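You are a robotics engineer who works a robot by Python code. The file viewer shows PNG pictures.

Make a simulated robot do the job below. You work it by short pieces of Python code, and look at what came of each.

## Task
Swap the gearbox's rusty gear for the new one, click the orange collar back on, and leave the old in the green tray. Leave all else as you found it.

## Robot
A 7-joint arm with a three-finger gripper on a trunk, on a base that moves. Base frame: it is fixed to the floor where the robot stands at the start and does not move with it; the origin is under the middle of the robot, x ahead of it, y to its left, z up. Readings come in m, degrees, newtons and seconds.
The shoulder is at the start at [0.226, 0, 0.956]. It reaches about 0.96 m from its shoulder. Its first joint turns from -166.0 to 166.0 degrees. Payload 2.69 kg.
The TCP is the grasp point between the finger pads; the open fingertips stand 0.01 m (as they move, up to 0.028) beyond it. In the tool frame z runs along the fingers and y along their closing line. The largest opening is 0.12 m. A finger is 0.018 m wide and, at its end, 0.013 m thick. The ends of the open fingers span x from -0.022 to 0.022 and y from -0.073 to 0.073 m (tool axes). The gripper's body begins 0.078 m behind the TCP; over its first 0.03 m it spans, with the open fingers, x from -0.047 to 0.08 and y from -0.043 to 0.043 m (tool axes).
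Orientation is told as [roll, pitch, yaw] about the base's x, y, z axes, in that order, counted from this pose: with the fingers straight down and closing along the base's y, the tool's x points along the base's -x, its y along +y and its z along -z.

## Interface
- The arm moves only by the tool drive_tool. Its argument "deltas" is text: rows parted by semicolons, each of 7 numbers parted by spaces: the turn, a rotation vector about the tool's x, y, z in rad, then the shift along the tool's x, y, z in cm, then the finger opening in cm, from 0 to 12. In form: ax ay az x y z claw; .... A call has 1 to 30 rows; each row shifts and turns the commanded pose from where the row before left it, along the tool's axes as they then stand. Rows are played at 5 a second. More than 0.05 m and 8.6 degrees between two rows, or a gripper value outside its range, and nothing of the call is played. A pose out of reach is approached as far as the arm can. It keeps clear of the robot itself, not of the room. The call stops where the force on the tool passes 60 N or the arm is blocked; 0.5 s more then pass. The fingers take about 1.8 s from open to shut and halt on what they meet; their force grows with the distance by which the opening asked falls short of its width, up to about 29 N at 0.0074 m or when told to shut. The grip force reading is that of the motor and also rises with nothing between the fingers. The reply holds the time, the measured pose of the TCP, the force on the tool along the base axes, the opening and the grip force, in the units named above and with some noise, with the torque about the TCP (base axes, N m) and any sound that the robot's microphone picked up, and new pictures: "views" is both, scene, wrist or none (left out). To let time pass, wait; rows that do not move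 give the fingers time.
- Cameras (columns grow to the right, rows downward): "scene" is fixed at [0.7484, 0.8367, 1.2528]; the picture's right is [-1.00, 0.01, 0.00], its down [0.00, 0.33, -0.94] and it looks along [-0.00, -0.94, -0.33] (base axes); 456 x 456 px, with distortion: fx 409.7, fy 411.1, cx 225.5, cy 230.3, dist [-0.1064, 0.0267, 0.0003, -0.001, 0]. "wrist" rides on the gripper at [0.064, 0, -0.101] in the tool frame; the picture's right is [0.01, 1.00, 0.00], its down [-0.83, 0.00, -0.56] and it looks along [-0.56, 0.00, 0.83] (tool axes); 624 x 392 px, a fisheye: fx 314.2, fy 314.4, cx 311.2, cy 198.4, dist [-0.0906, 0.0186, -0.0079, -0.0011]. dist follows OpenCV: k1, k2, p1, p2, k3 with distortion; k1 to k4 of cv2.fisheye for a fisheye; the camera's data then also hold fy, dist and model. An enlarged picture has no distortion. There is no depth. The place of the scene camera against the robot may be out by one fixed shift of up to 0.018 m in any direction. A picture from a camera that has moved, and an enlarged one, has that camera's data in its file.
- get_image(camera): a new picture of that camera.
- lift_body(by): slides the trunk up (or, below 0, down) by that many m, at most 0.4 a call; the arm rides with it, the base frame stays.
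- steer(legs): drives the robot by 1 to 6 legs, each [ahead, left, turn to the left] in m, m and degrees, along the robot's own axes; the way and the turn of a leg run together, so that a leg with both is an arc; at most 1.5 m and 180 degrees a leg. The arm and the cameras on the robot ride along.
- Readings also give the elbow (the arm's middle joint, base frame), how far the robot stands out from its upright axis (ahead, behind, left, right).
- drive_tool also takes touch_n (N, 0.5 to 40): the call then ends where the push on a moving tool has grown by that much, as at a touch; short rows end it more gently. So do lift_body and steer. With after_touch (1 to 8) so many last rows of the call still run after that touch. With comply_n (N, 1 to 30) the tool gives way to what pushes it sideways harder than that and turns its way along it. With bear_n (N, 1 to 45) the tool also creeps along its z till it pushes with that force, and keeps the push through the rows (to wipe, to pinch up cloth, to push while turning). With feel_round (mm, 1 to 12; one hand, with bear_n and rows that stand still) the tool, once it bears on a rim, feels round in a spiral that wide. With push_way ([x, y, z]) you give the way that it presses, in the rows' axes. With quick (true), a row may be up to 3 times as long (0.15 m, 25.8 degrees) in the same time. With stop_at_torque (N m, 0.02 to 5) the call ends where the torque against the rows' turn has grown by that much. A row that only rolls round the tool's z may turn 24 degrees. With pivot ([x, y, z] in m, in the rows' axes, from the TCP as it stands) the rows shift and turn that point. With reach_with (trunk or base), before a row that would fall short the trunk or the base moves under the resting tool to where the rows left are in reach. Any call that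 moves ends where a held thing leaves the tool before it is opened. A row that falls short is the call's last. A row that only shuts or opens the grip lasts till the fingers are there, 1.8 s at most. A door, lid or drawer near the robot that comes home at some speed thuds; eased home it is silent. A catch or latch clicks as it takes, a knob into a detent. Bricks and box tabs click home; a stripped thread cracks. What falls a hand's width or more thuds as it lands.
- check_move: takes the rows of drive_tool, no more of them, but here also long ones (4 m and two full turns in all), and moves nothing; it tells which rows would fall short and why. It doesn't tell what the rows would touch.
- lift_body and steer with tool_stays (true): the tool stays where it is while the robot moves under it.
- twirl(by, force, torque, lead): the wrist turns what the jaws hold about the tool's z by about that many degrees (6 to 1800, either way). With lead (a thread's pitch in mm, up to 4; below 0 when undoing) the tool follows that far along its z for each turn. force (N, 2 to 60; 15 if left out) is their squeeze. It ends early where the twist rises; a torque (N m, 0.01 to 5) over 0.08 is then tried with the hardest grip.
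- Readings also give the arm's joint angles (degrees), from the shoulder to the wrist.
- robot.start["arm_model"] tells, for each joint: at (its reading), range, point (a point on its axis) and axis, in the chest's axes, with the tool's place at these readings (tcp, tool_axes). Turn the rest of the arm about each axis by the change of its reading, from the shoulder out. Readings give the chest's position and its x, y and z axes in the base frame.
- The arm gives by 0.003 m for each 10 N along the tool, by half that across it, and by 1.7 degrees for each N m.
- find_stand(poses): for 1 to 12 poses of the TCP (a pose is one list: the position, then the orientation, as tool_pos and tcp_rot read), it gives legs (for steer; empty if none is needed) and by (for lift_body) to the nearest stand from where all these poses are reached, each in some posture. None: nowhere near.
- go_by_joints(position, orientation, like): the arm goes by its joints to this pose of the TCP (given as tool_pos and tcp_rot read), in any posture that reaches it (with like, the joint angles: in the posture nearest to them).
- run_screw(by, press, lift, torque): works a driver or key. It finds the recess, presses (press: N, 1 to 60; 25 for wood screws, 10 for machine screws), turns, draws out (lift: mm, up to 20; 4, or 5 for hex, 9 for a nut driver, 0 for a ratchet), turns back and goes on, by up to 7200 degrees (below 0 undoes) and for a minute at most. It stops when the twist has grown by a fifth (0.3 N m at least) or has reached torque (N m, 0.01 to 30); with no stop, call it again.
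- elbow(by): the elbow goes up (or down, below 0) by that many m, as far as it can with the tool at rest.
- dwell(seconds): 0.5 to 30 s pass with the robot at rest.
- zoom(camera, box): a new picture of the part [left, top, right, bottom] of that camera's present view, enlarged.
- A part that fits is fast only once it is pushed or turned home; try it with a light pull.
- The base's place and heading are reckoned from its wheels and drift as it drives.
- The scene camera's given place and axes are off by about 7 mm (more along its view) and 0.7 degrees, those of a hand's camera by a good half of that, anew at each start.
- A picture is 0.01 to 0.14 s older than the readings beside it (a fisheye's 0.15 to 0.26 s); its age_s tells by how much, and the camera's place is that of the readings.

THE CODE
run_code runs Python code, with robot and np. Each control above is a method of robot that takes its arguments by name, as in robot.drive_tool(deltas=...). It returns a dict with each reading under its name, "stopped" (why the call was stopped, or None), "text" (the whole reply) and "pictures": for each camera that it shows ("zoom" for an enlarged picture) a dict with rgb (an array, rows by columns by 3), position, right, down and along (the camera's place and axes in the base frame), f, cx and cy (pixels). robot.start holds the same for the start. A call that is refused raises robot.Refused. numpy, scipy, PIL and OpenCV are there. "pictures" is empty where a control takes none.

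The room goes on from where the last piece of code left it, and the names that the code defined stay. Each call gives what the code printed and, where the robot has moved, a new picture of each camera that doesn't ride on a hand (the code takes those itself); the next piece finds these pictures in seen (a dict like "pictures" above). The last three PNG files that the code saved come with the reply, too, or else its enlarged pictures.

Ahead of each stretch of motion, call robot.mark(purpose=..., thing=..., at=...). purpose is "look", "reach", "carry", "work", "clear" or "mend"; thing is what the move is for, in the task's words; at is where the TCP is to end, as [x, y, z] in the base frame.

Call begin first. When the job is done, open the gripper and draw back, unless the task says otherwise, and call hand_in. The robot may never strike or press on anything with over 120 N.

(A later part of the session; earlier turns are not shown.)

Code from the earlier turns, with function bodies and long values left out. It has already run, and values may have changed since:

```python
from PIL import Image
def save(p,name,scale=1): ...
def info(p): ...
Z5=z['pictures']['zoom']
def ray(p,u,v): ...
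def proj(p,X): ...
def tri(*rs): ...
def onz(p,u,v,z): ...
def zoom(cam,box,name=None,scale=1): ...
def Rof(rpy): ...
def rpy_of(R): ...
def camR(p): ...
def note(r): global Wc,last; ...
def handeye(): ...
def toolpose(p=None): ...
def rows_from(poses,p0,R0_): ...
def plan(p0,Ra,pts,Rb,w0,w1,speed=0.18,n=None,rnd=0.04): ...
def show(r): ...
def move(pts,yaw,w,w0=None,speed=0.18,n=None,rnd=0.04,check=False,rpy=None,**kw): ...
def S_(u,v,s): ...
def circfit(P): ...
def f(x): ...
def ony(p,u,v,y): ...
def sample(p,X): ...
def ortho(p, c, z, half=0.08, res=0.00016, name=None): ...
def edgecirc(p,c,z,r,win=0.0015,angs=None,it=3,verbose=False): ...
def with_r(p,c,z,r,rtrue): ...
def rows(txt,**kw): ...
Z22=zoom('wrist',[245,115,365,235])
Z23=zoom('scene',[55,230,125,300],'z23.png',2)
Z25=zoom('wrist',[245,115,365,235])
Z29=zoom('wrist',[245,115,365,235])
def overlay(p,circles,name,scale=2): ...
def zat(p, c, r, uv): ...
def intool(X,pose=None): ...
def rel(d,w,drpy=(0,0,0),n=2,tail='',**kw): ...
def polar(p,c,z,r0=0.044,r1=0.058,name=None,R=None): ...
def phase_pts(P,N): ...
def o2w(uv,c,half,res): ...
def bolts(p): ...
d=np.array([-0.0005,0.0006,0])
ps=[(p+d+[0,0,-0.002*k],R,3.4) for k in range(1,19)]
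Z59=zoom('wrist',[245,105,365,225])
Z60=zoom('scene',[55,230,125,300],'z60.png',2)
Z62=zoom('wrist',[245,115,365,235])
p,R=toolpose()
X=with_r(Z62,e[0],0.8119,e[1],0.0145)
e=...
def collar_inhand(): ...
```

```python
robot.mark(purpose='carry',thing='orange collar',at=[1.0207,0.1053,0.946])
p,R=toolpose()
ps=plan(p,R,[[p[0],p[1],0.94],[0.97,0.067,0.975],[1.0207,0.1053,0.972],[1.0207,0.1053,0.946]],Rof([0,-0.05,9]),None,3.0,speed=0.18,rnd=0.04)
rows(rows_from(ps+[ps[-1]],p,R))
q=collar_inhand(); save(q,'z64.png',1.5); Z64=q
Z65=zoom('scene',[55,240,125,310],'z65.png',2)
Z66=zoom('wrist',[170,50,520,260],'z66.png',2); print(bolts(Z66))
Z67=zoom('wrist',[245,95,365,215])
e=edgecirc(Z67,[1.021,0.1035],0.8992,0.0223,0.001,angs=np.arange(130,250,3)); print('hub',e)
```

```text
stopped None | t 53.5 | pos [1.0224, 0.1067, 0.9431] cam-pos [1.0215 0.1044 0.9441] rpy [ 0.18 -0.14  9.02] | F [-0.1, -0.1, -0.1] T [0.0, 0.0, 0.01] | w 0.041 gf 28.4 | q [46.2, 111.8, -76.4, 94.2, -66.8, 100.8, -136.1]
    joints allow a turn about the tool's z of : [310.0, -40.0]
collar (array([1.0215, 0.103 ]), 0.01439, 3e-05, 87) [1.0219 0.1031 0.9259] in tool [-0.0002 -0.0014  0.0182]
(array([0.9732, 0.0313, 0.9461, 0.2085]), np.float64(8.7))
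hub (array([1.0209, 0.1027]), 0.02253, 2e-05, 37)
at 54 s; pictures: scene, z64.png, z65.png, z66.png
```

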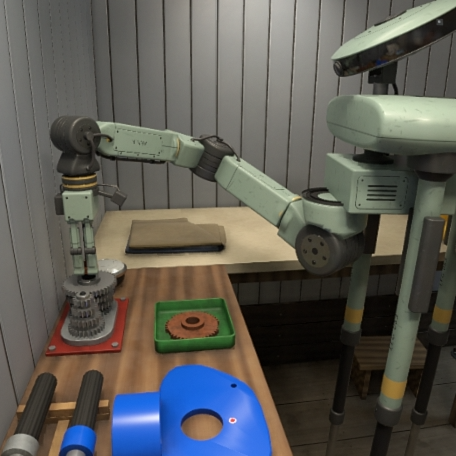

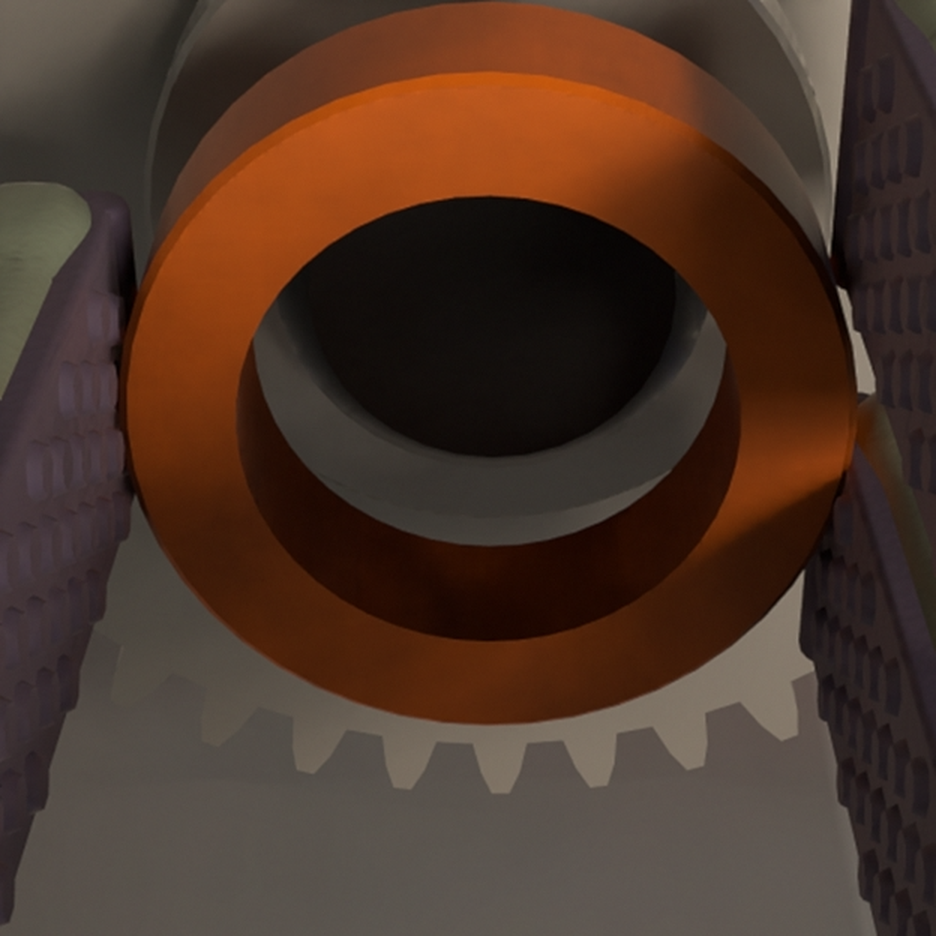

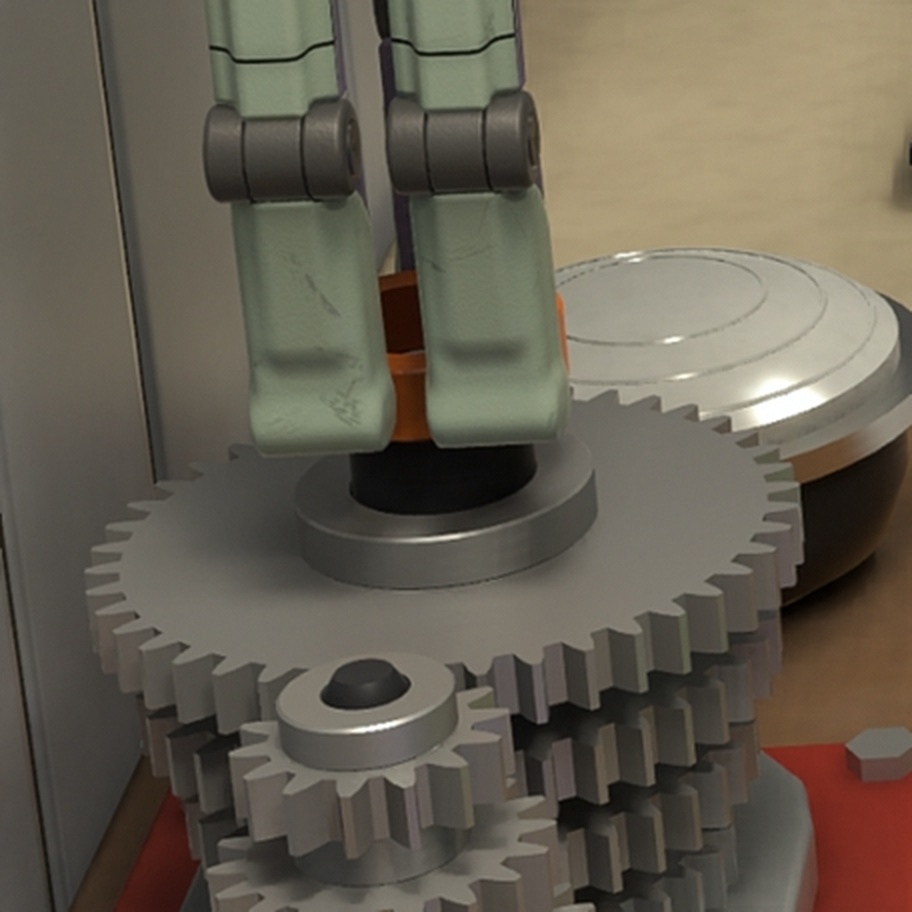

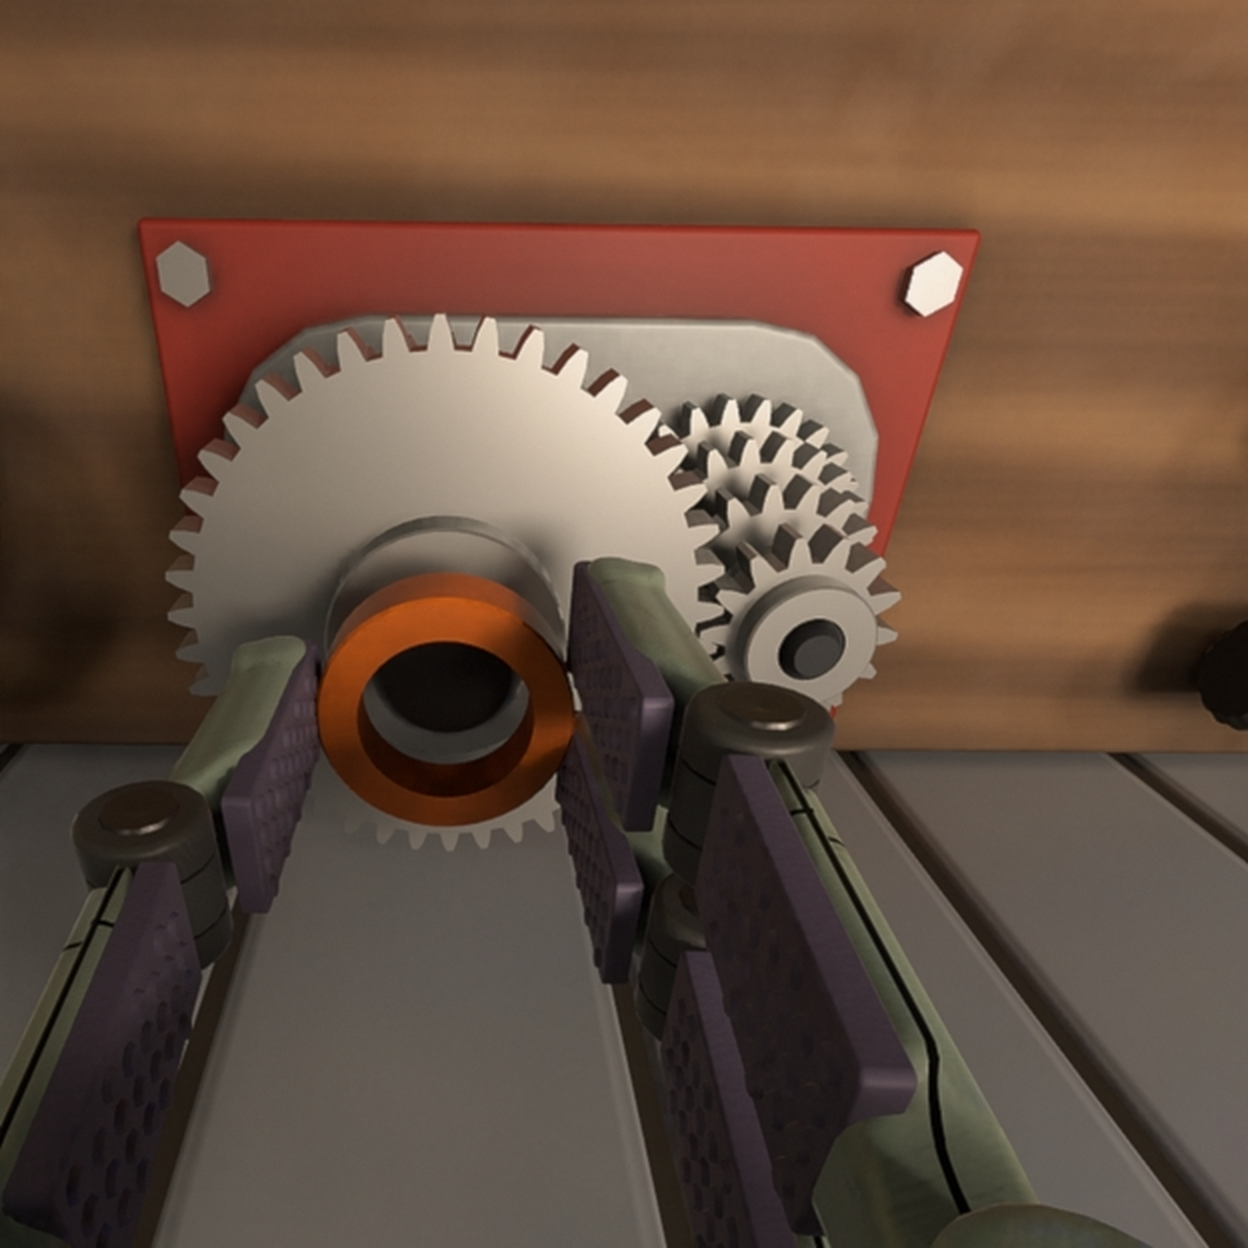

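```python
robot.mark(purpose='work',thing='orange collar',at=[1.021,0.105,0.929])
p,R=toolpose()
d=np.array([-0.0006,0.0,0])
ps=[(p+d+[0,0,-0.0015*k],R,3.0) for k in range(1,17)]
r=rows(rows_from(ps,p,R),touch_n=25)
q=collar_inhand(); save(q,'z68.png',1.5)
Z69=zoom('scene',[55,240,125,310],'z69.png',2)
save(Z22,'z22.png',1.5)
```

```text
stopped None | t 57.1 | pos [1.0217, 0.1068, 0.9265] cam-pos [1.0202 0.1054 0.9259] rpy [-0.12 -0.91  8.79] | F [6.7, -2.2, 14.2] T [-0.08, -0.24, -0.08] | w 0.041 gf 28.8 | q [46.7, 110.5, -77.4, 96.5, -68.5, 98.9, -134.8]
    joints allow a turn about the tool's z of : [310.0, -40.0]
    heard : snap
collar (array([1.0205, 0.1041]), 0.01451, 2e-05, 90) [1.0204 0.1041 0.9087] in tool [ 0.0002 -0.0013  0.0172]
at 57 s; pictures: scene, z68.png, z69.png, z22.png
```

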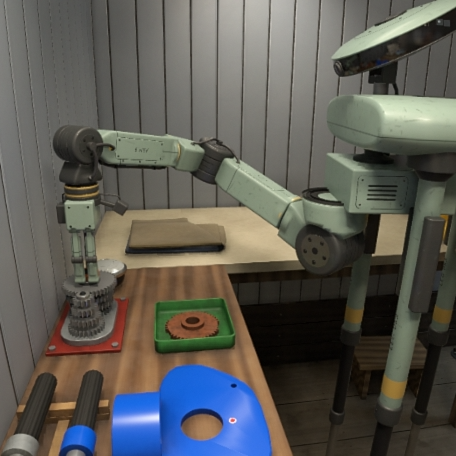

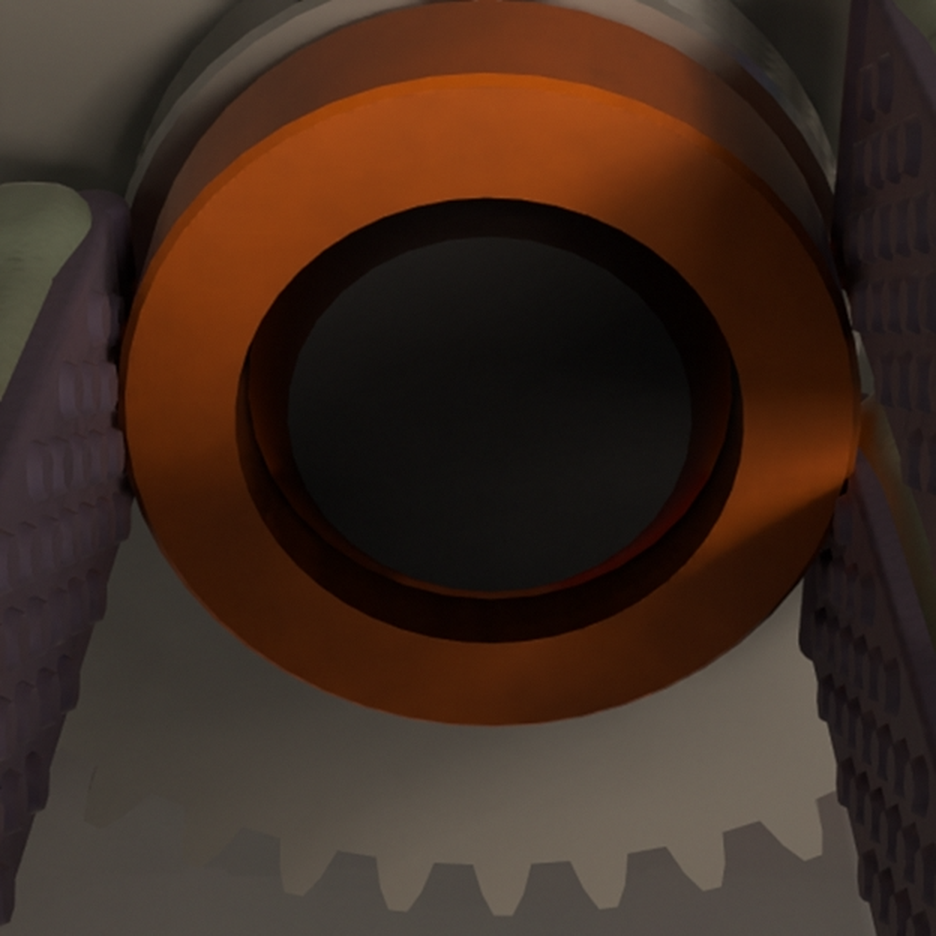

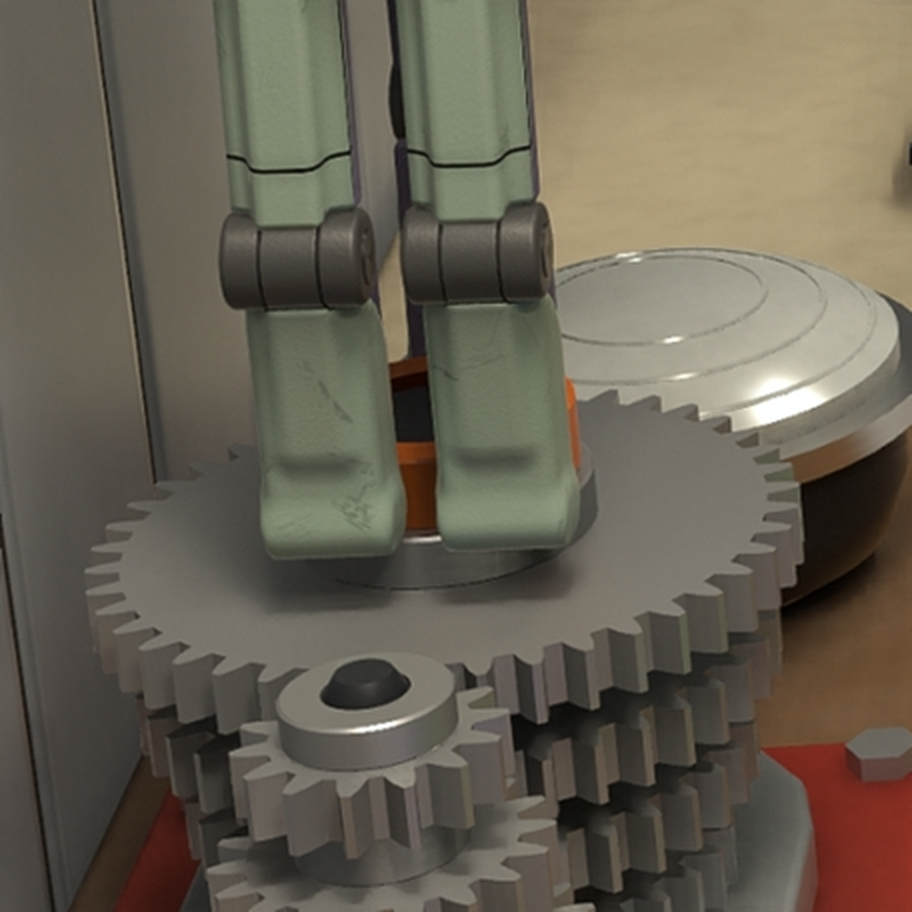

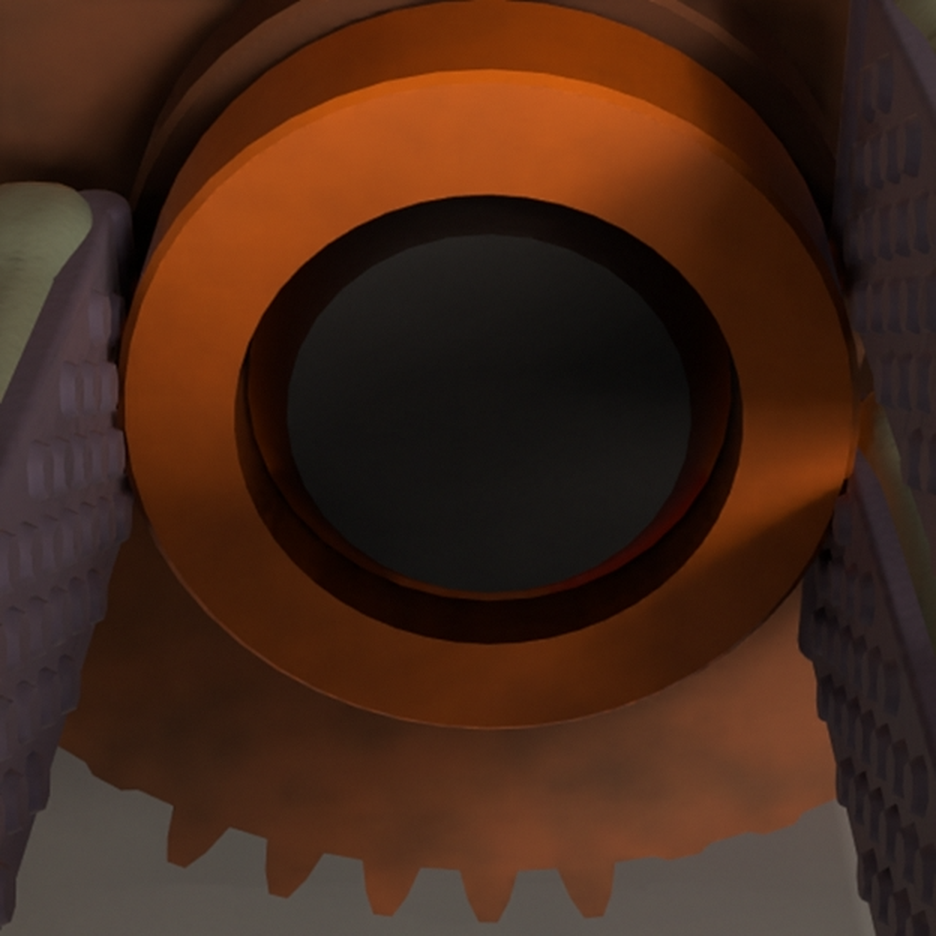

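```python
robot.mark(purpose='work',thing='orange collar',at=[1.021,0.105,0.929])
r=rows('0 0 0 0 0 -0.2 3.0; 0 0 0 0 0 -0.15 3.0')
Fz=r['force'][2]; tot=0.35
for i in range(3):
    if Fz<-2.5 or 'heard' in r: break
    st=min(0.45,max(0.08,(Fz+4)*0.04)); tot+=st
    r=rows(f'0 0 0 0 0 {-st/2} 3.0; 0 0 0 0 0 {-st/2} 3.0; 0 0 0 0 0 0 3.0; 0 0 0 0 0 0 3.0')
    Fz=r['mean force'][2] if 'mean force' in r else r['force'][2]
print(tot,Fz)
q=collar_inhand(); save(q,'z70.png',1.5)
Z71=zoom('scene',[55,240,125,310],'z71.png',2)
```

```text
stopped None | t 57.7 | pos [1.0217, 0.1068, 0.9265] cam-pos [1.0207 0.106  0.9265] rpy [-0.06 -0.75  8.77] | F [5.8, -1.1, 4.5] T [-0.01, -0.22, -0.07] | w 0.041 gf 28.7 | q [46.8, 110.5, -77.3, 96.4, -68.4, 99.1, -134.9]
    joints allow a turn about the tool's z of : [310.0, -40.0]
stopped None | t 58.6 | pos [1.0219, 0.1069, 0.9265] cam-pos [1.0204 0.1062 0.9259] rpy [-0.05 -0.29  8.83] | F [2.2, -0.9, -1.8] T [-0.05, -0.11, -0.07] | w 0.041 gf 28.8 | q [46.5, 110.5, -77.4, 96.0, -68.2, 99.4, -135.1]
    mean force : [2.9, -1.83, -1.82]
    joints allow a turn about the tool's z of : [310.0, -40.0]
stopped None | t 59.5 | pos [1.0219, 0.1068, 0.9265] cam-pos [1.0204 0.1062 0.9259] rpy [-0.02 -0.32  8.85] | F [5.4, 0.7, -2.8] T [-0.03, -0.08, -0.1] | w 0.041 gf 28.8 | q [46.6, 110.5, -77.4, 96.1, -68.1, 99.3, -135.1]
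    mean force : [5.75, 0.69, -3.63]
    joints allow a turn about the tool's z of : [310.0, -40.0]
0.7771999999999999 -3.63
collar (array([1.0212, 0.105 ]), 0.01469, 3e-05, 90) [1.0204 0.1049 0.9101] in tool [ 0.0003 -0.0013  0.0158]
at 60 s; pictures: scene, z70.png, z71.png
```

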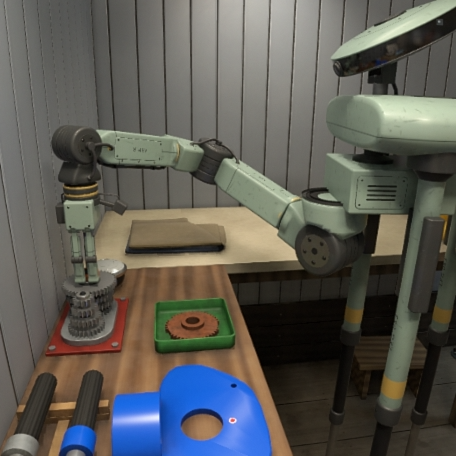

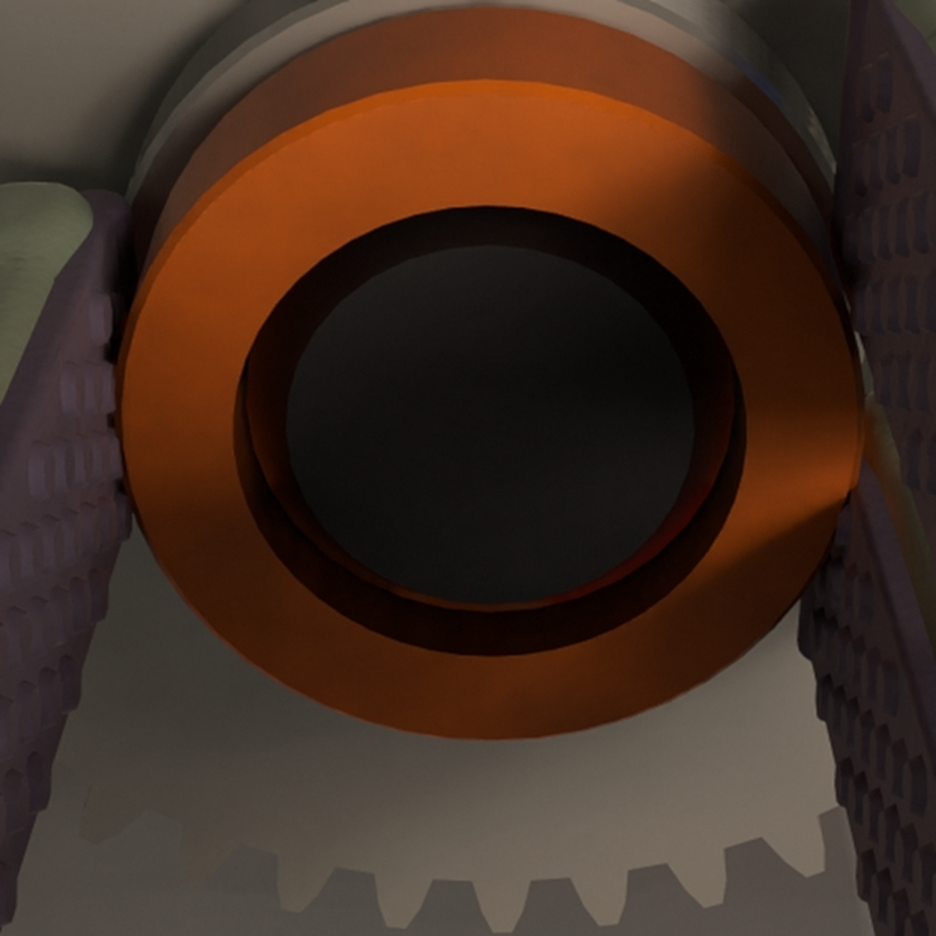

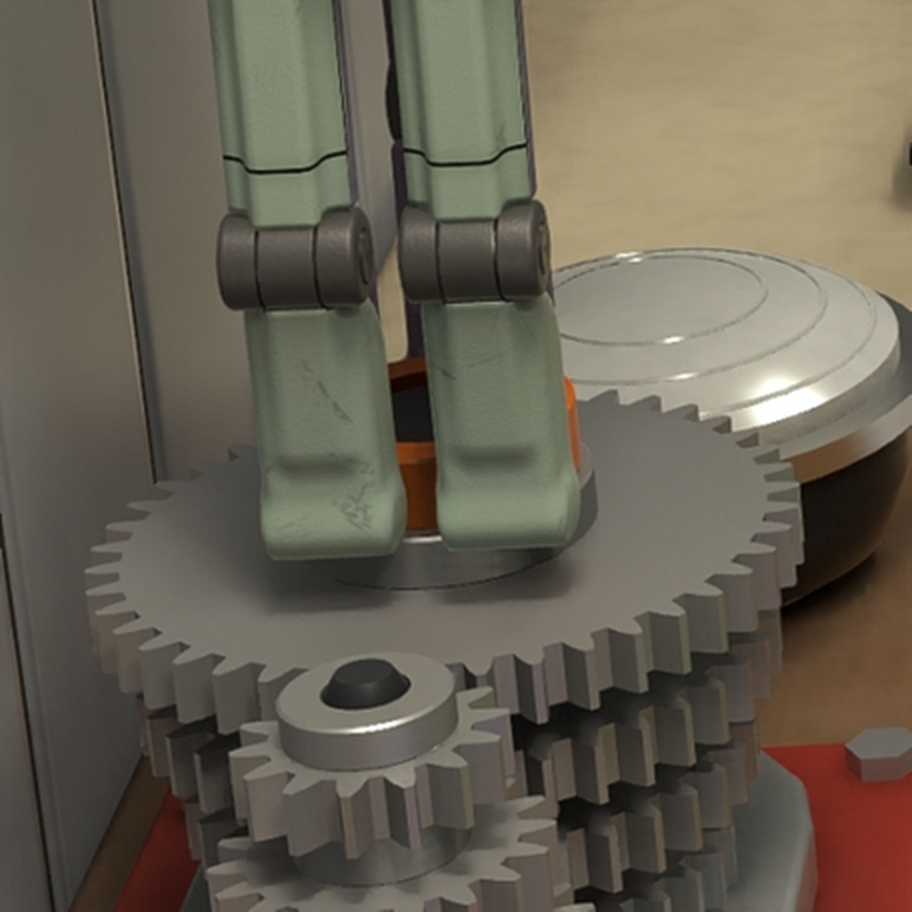

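```python
robot.mark(purpose='clear',thing='orange collar',at=[0.93,0.10,1.06])
rows('0 0 0 0 0 0 6.5; 0 0 0 0 0 0 6.5')
p,R=toolpose()
move([[p[0],p[1],1.01],[0.93,0.10,1.06]],9,6.5,speed=0.18,rnd=0.04)
save(Wc,'wf.png',2)
Z72=zoom('scene',[55,255,125,325],'z72.png',2)
print('before',edgecirc(Z5,[1.0169,0.1048],0.9125,0.0141,0.001),'after',edgecirc(Z72,[1.0169,0.1048],0.9125,0.0141,0.001))
uv=proj(Wc,[1.018,0.125,0.89])[0]
Z73=zoom('wrist',[uv[0]-75,uv[1]-75,uv[0]+75,uv[1]+60],'z73.png',1.5)
```

```text
stopped None | t 60.9 | pos [1.0217, 0.1069, 0.9268] cam-pos [1.0202 0.1063 0.9262] rpy [-0.02 -0.29  8.83] | F [-0.1, 0.0, 0.2] T [0.0, 0.01, -0.01] | w 0.0653 gf 0.1 | q [46.5, 110.5, -77.4, 96.0, -68.1, 99.4, -135.1]
    mean force : [0.0, 0.14, -0.4]
    joints allow a turn about the tool's z of : [310.0, -40.0]
stopped None | t 63.0 | pos [0.9319, 0.0996, 1.0637] cam-pos [0.9301 0.0996 1.0637] rpy [0.12 0.07 9.34] | F [0.0, 0.7, -0.4] T [-0.02, 0.0, 0.02] | w 0.0653 gf 0.1 | q [53.7, 120.5, -61.1, 97.0, -53.6, 110.6, -131.0]
    joints allow a turn about the tool's z of : [300.0, -40.0]
before (array([1.0169, 0.1048]), 0.01402, 0.00017, 83) after (array([1.0169, 0.1047]), 0.01402, 0.00017, 83)
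at 63 s; pictures: scene, wf.png, z72.png, z73.png
```

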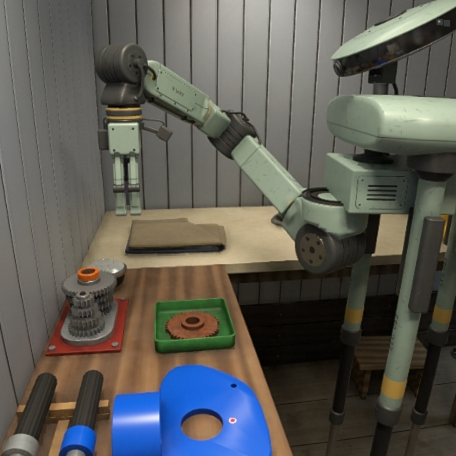

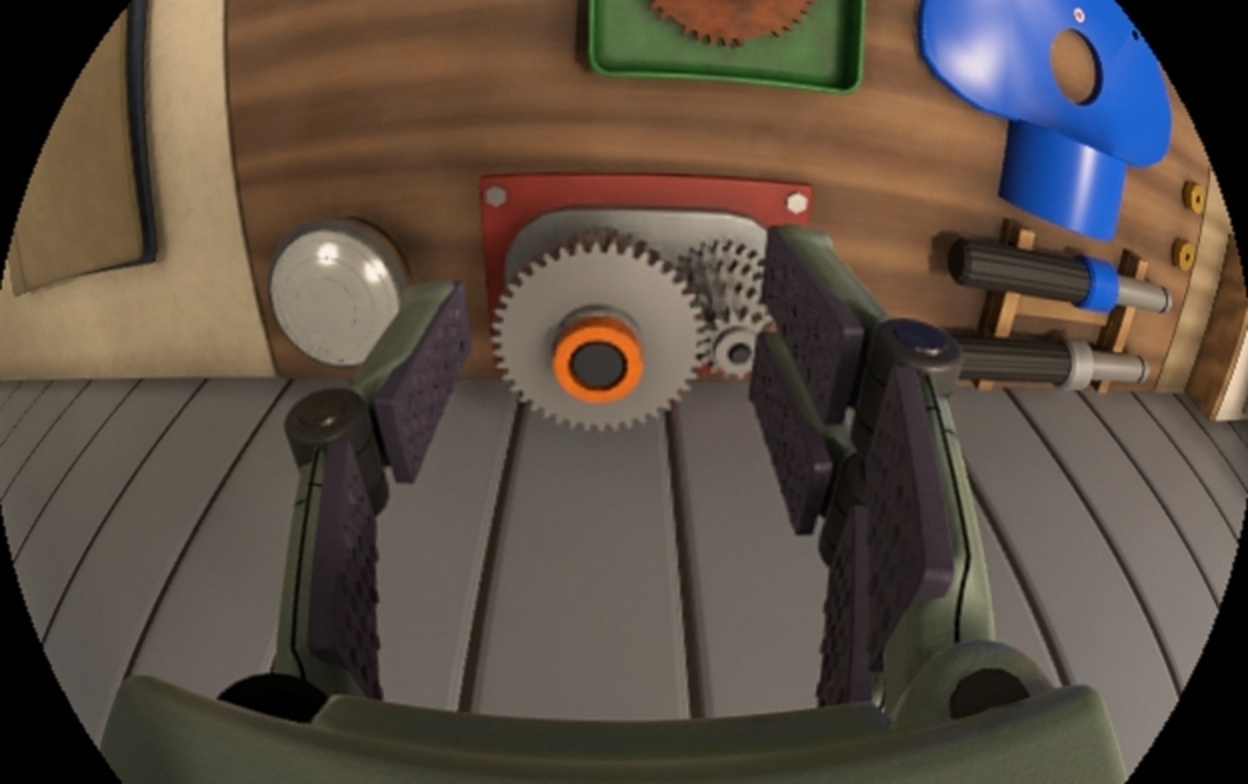

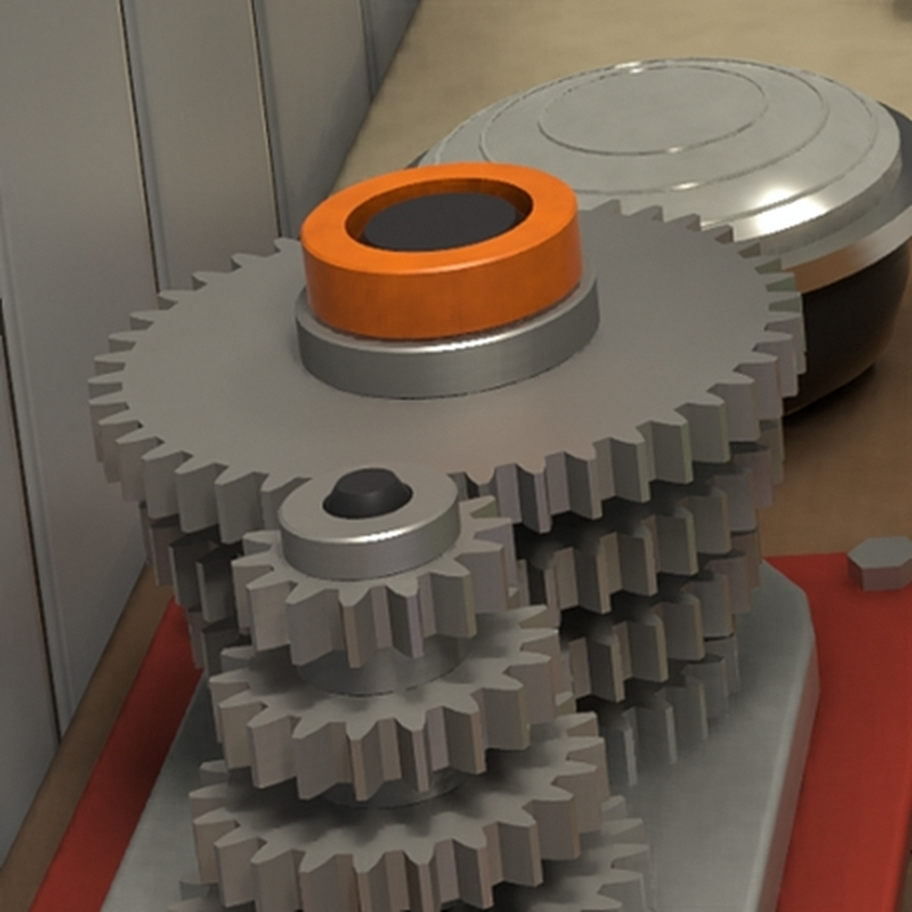

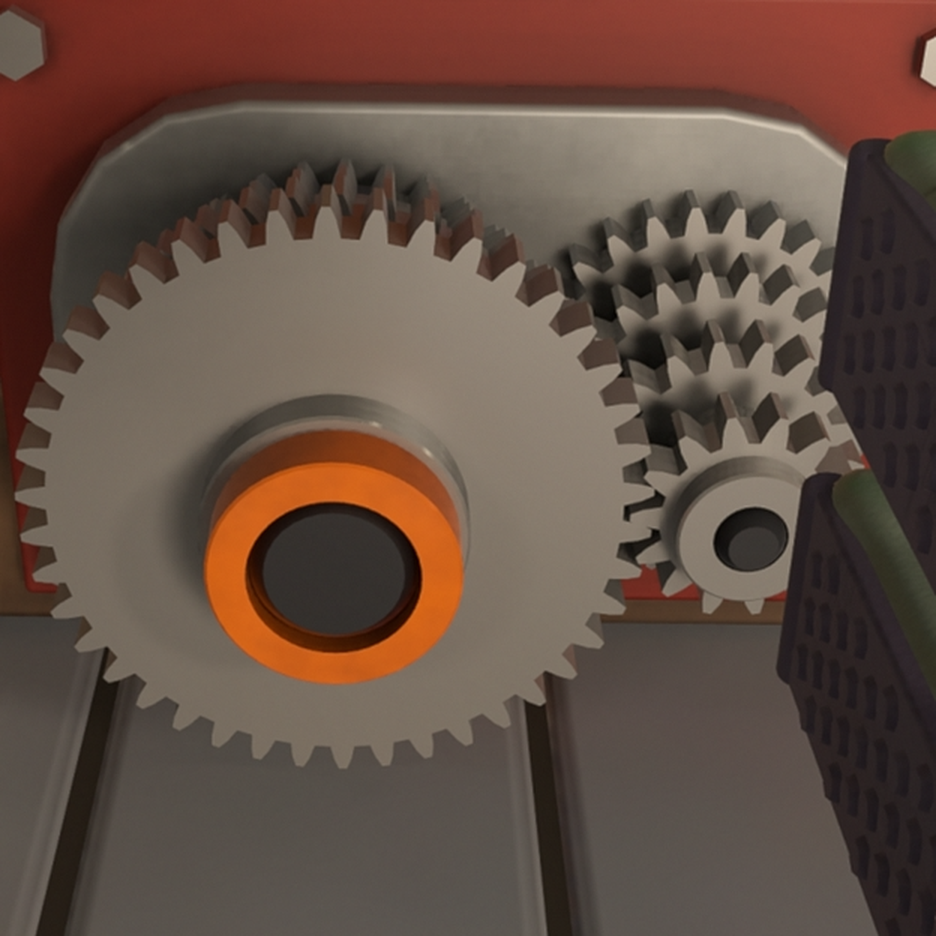

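Request:
hand_in()

```text
Handed in.
```

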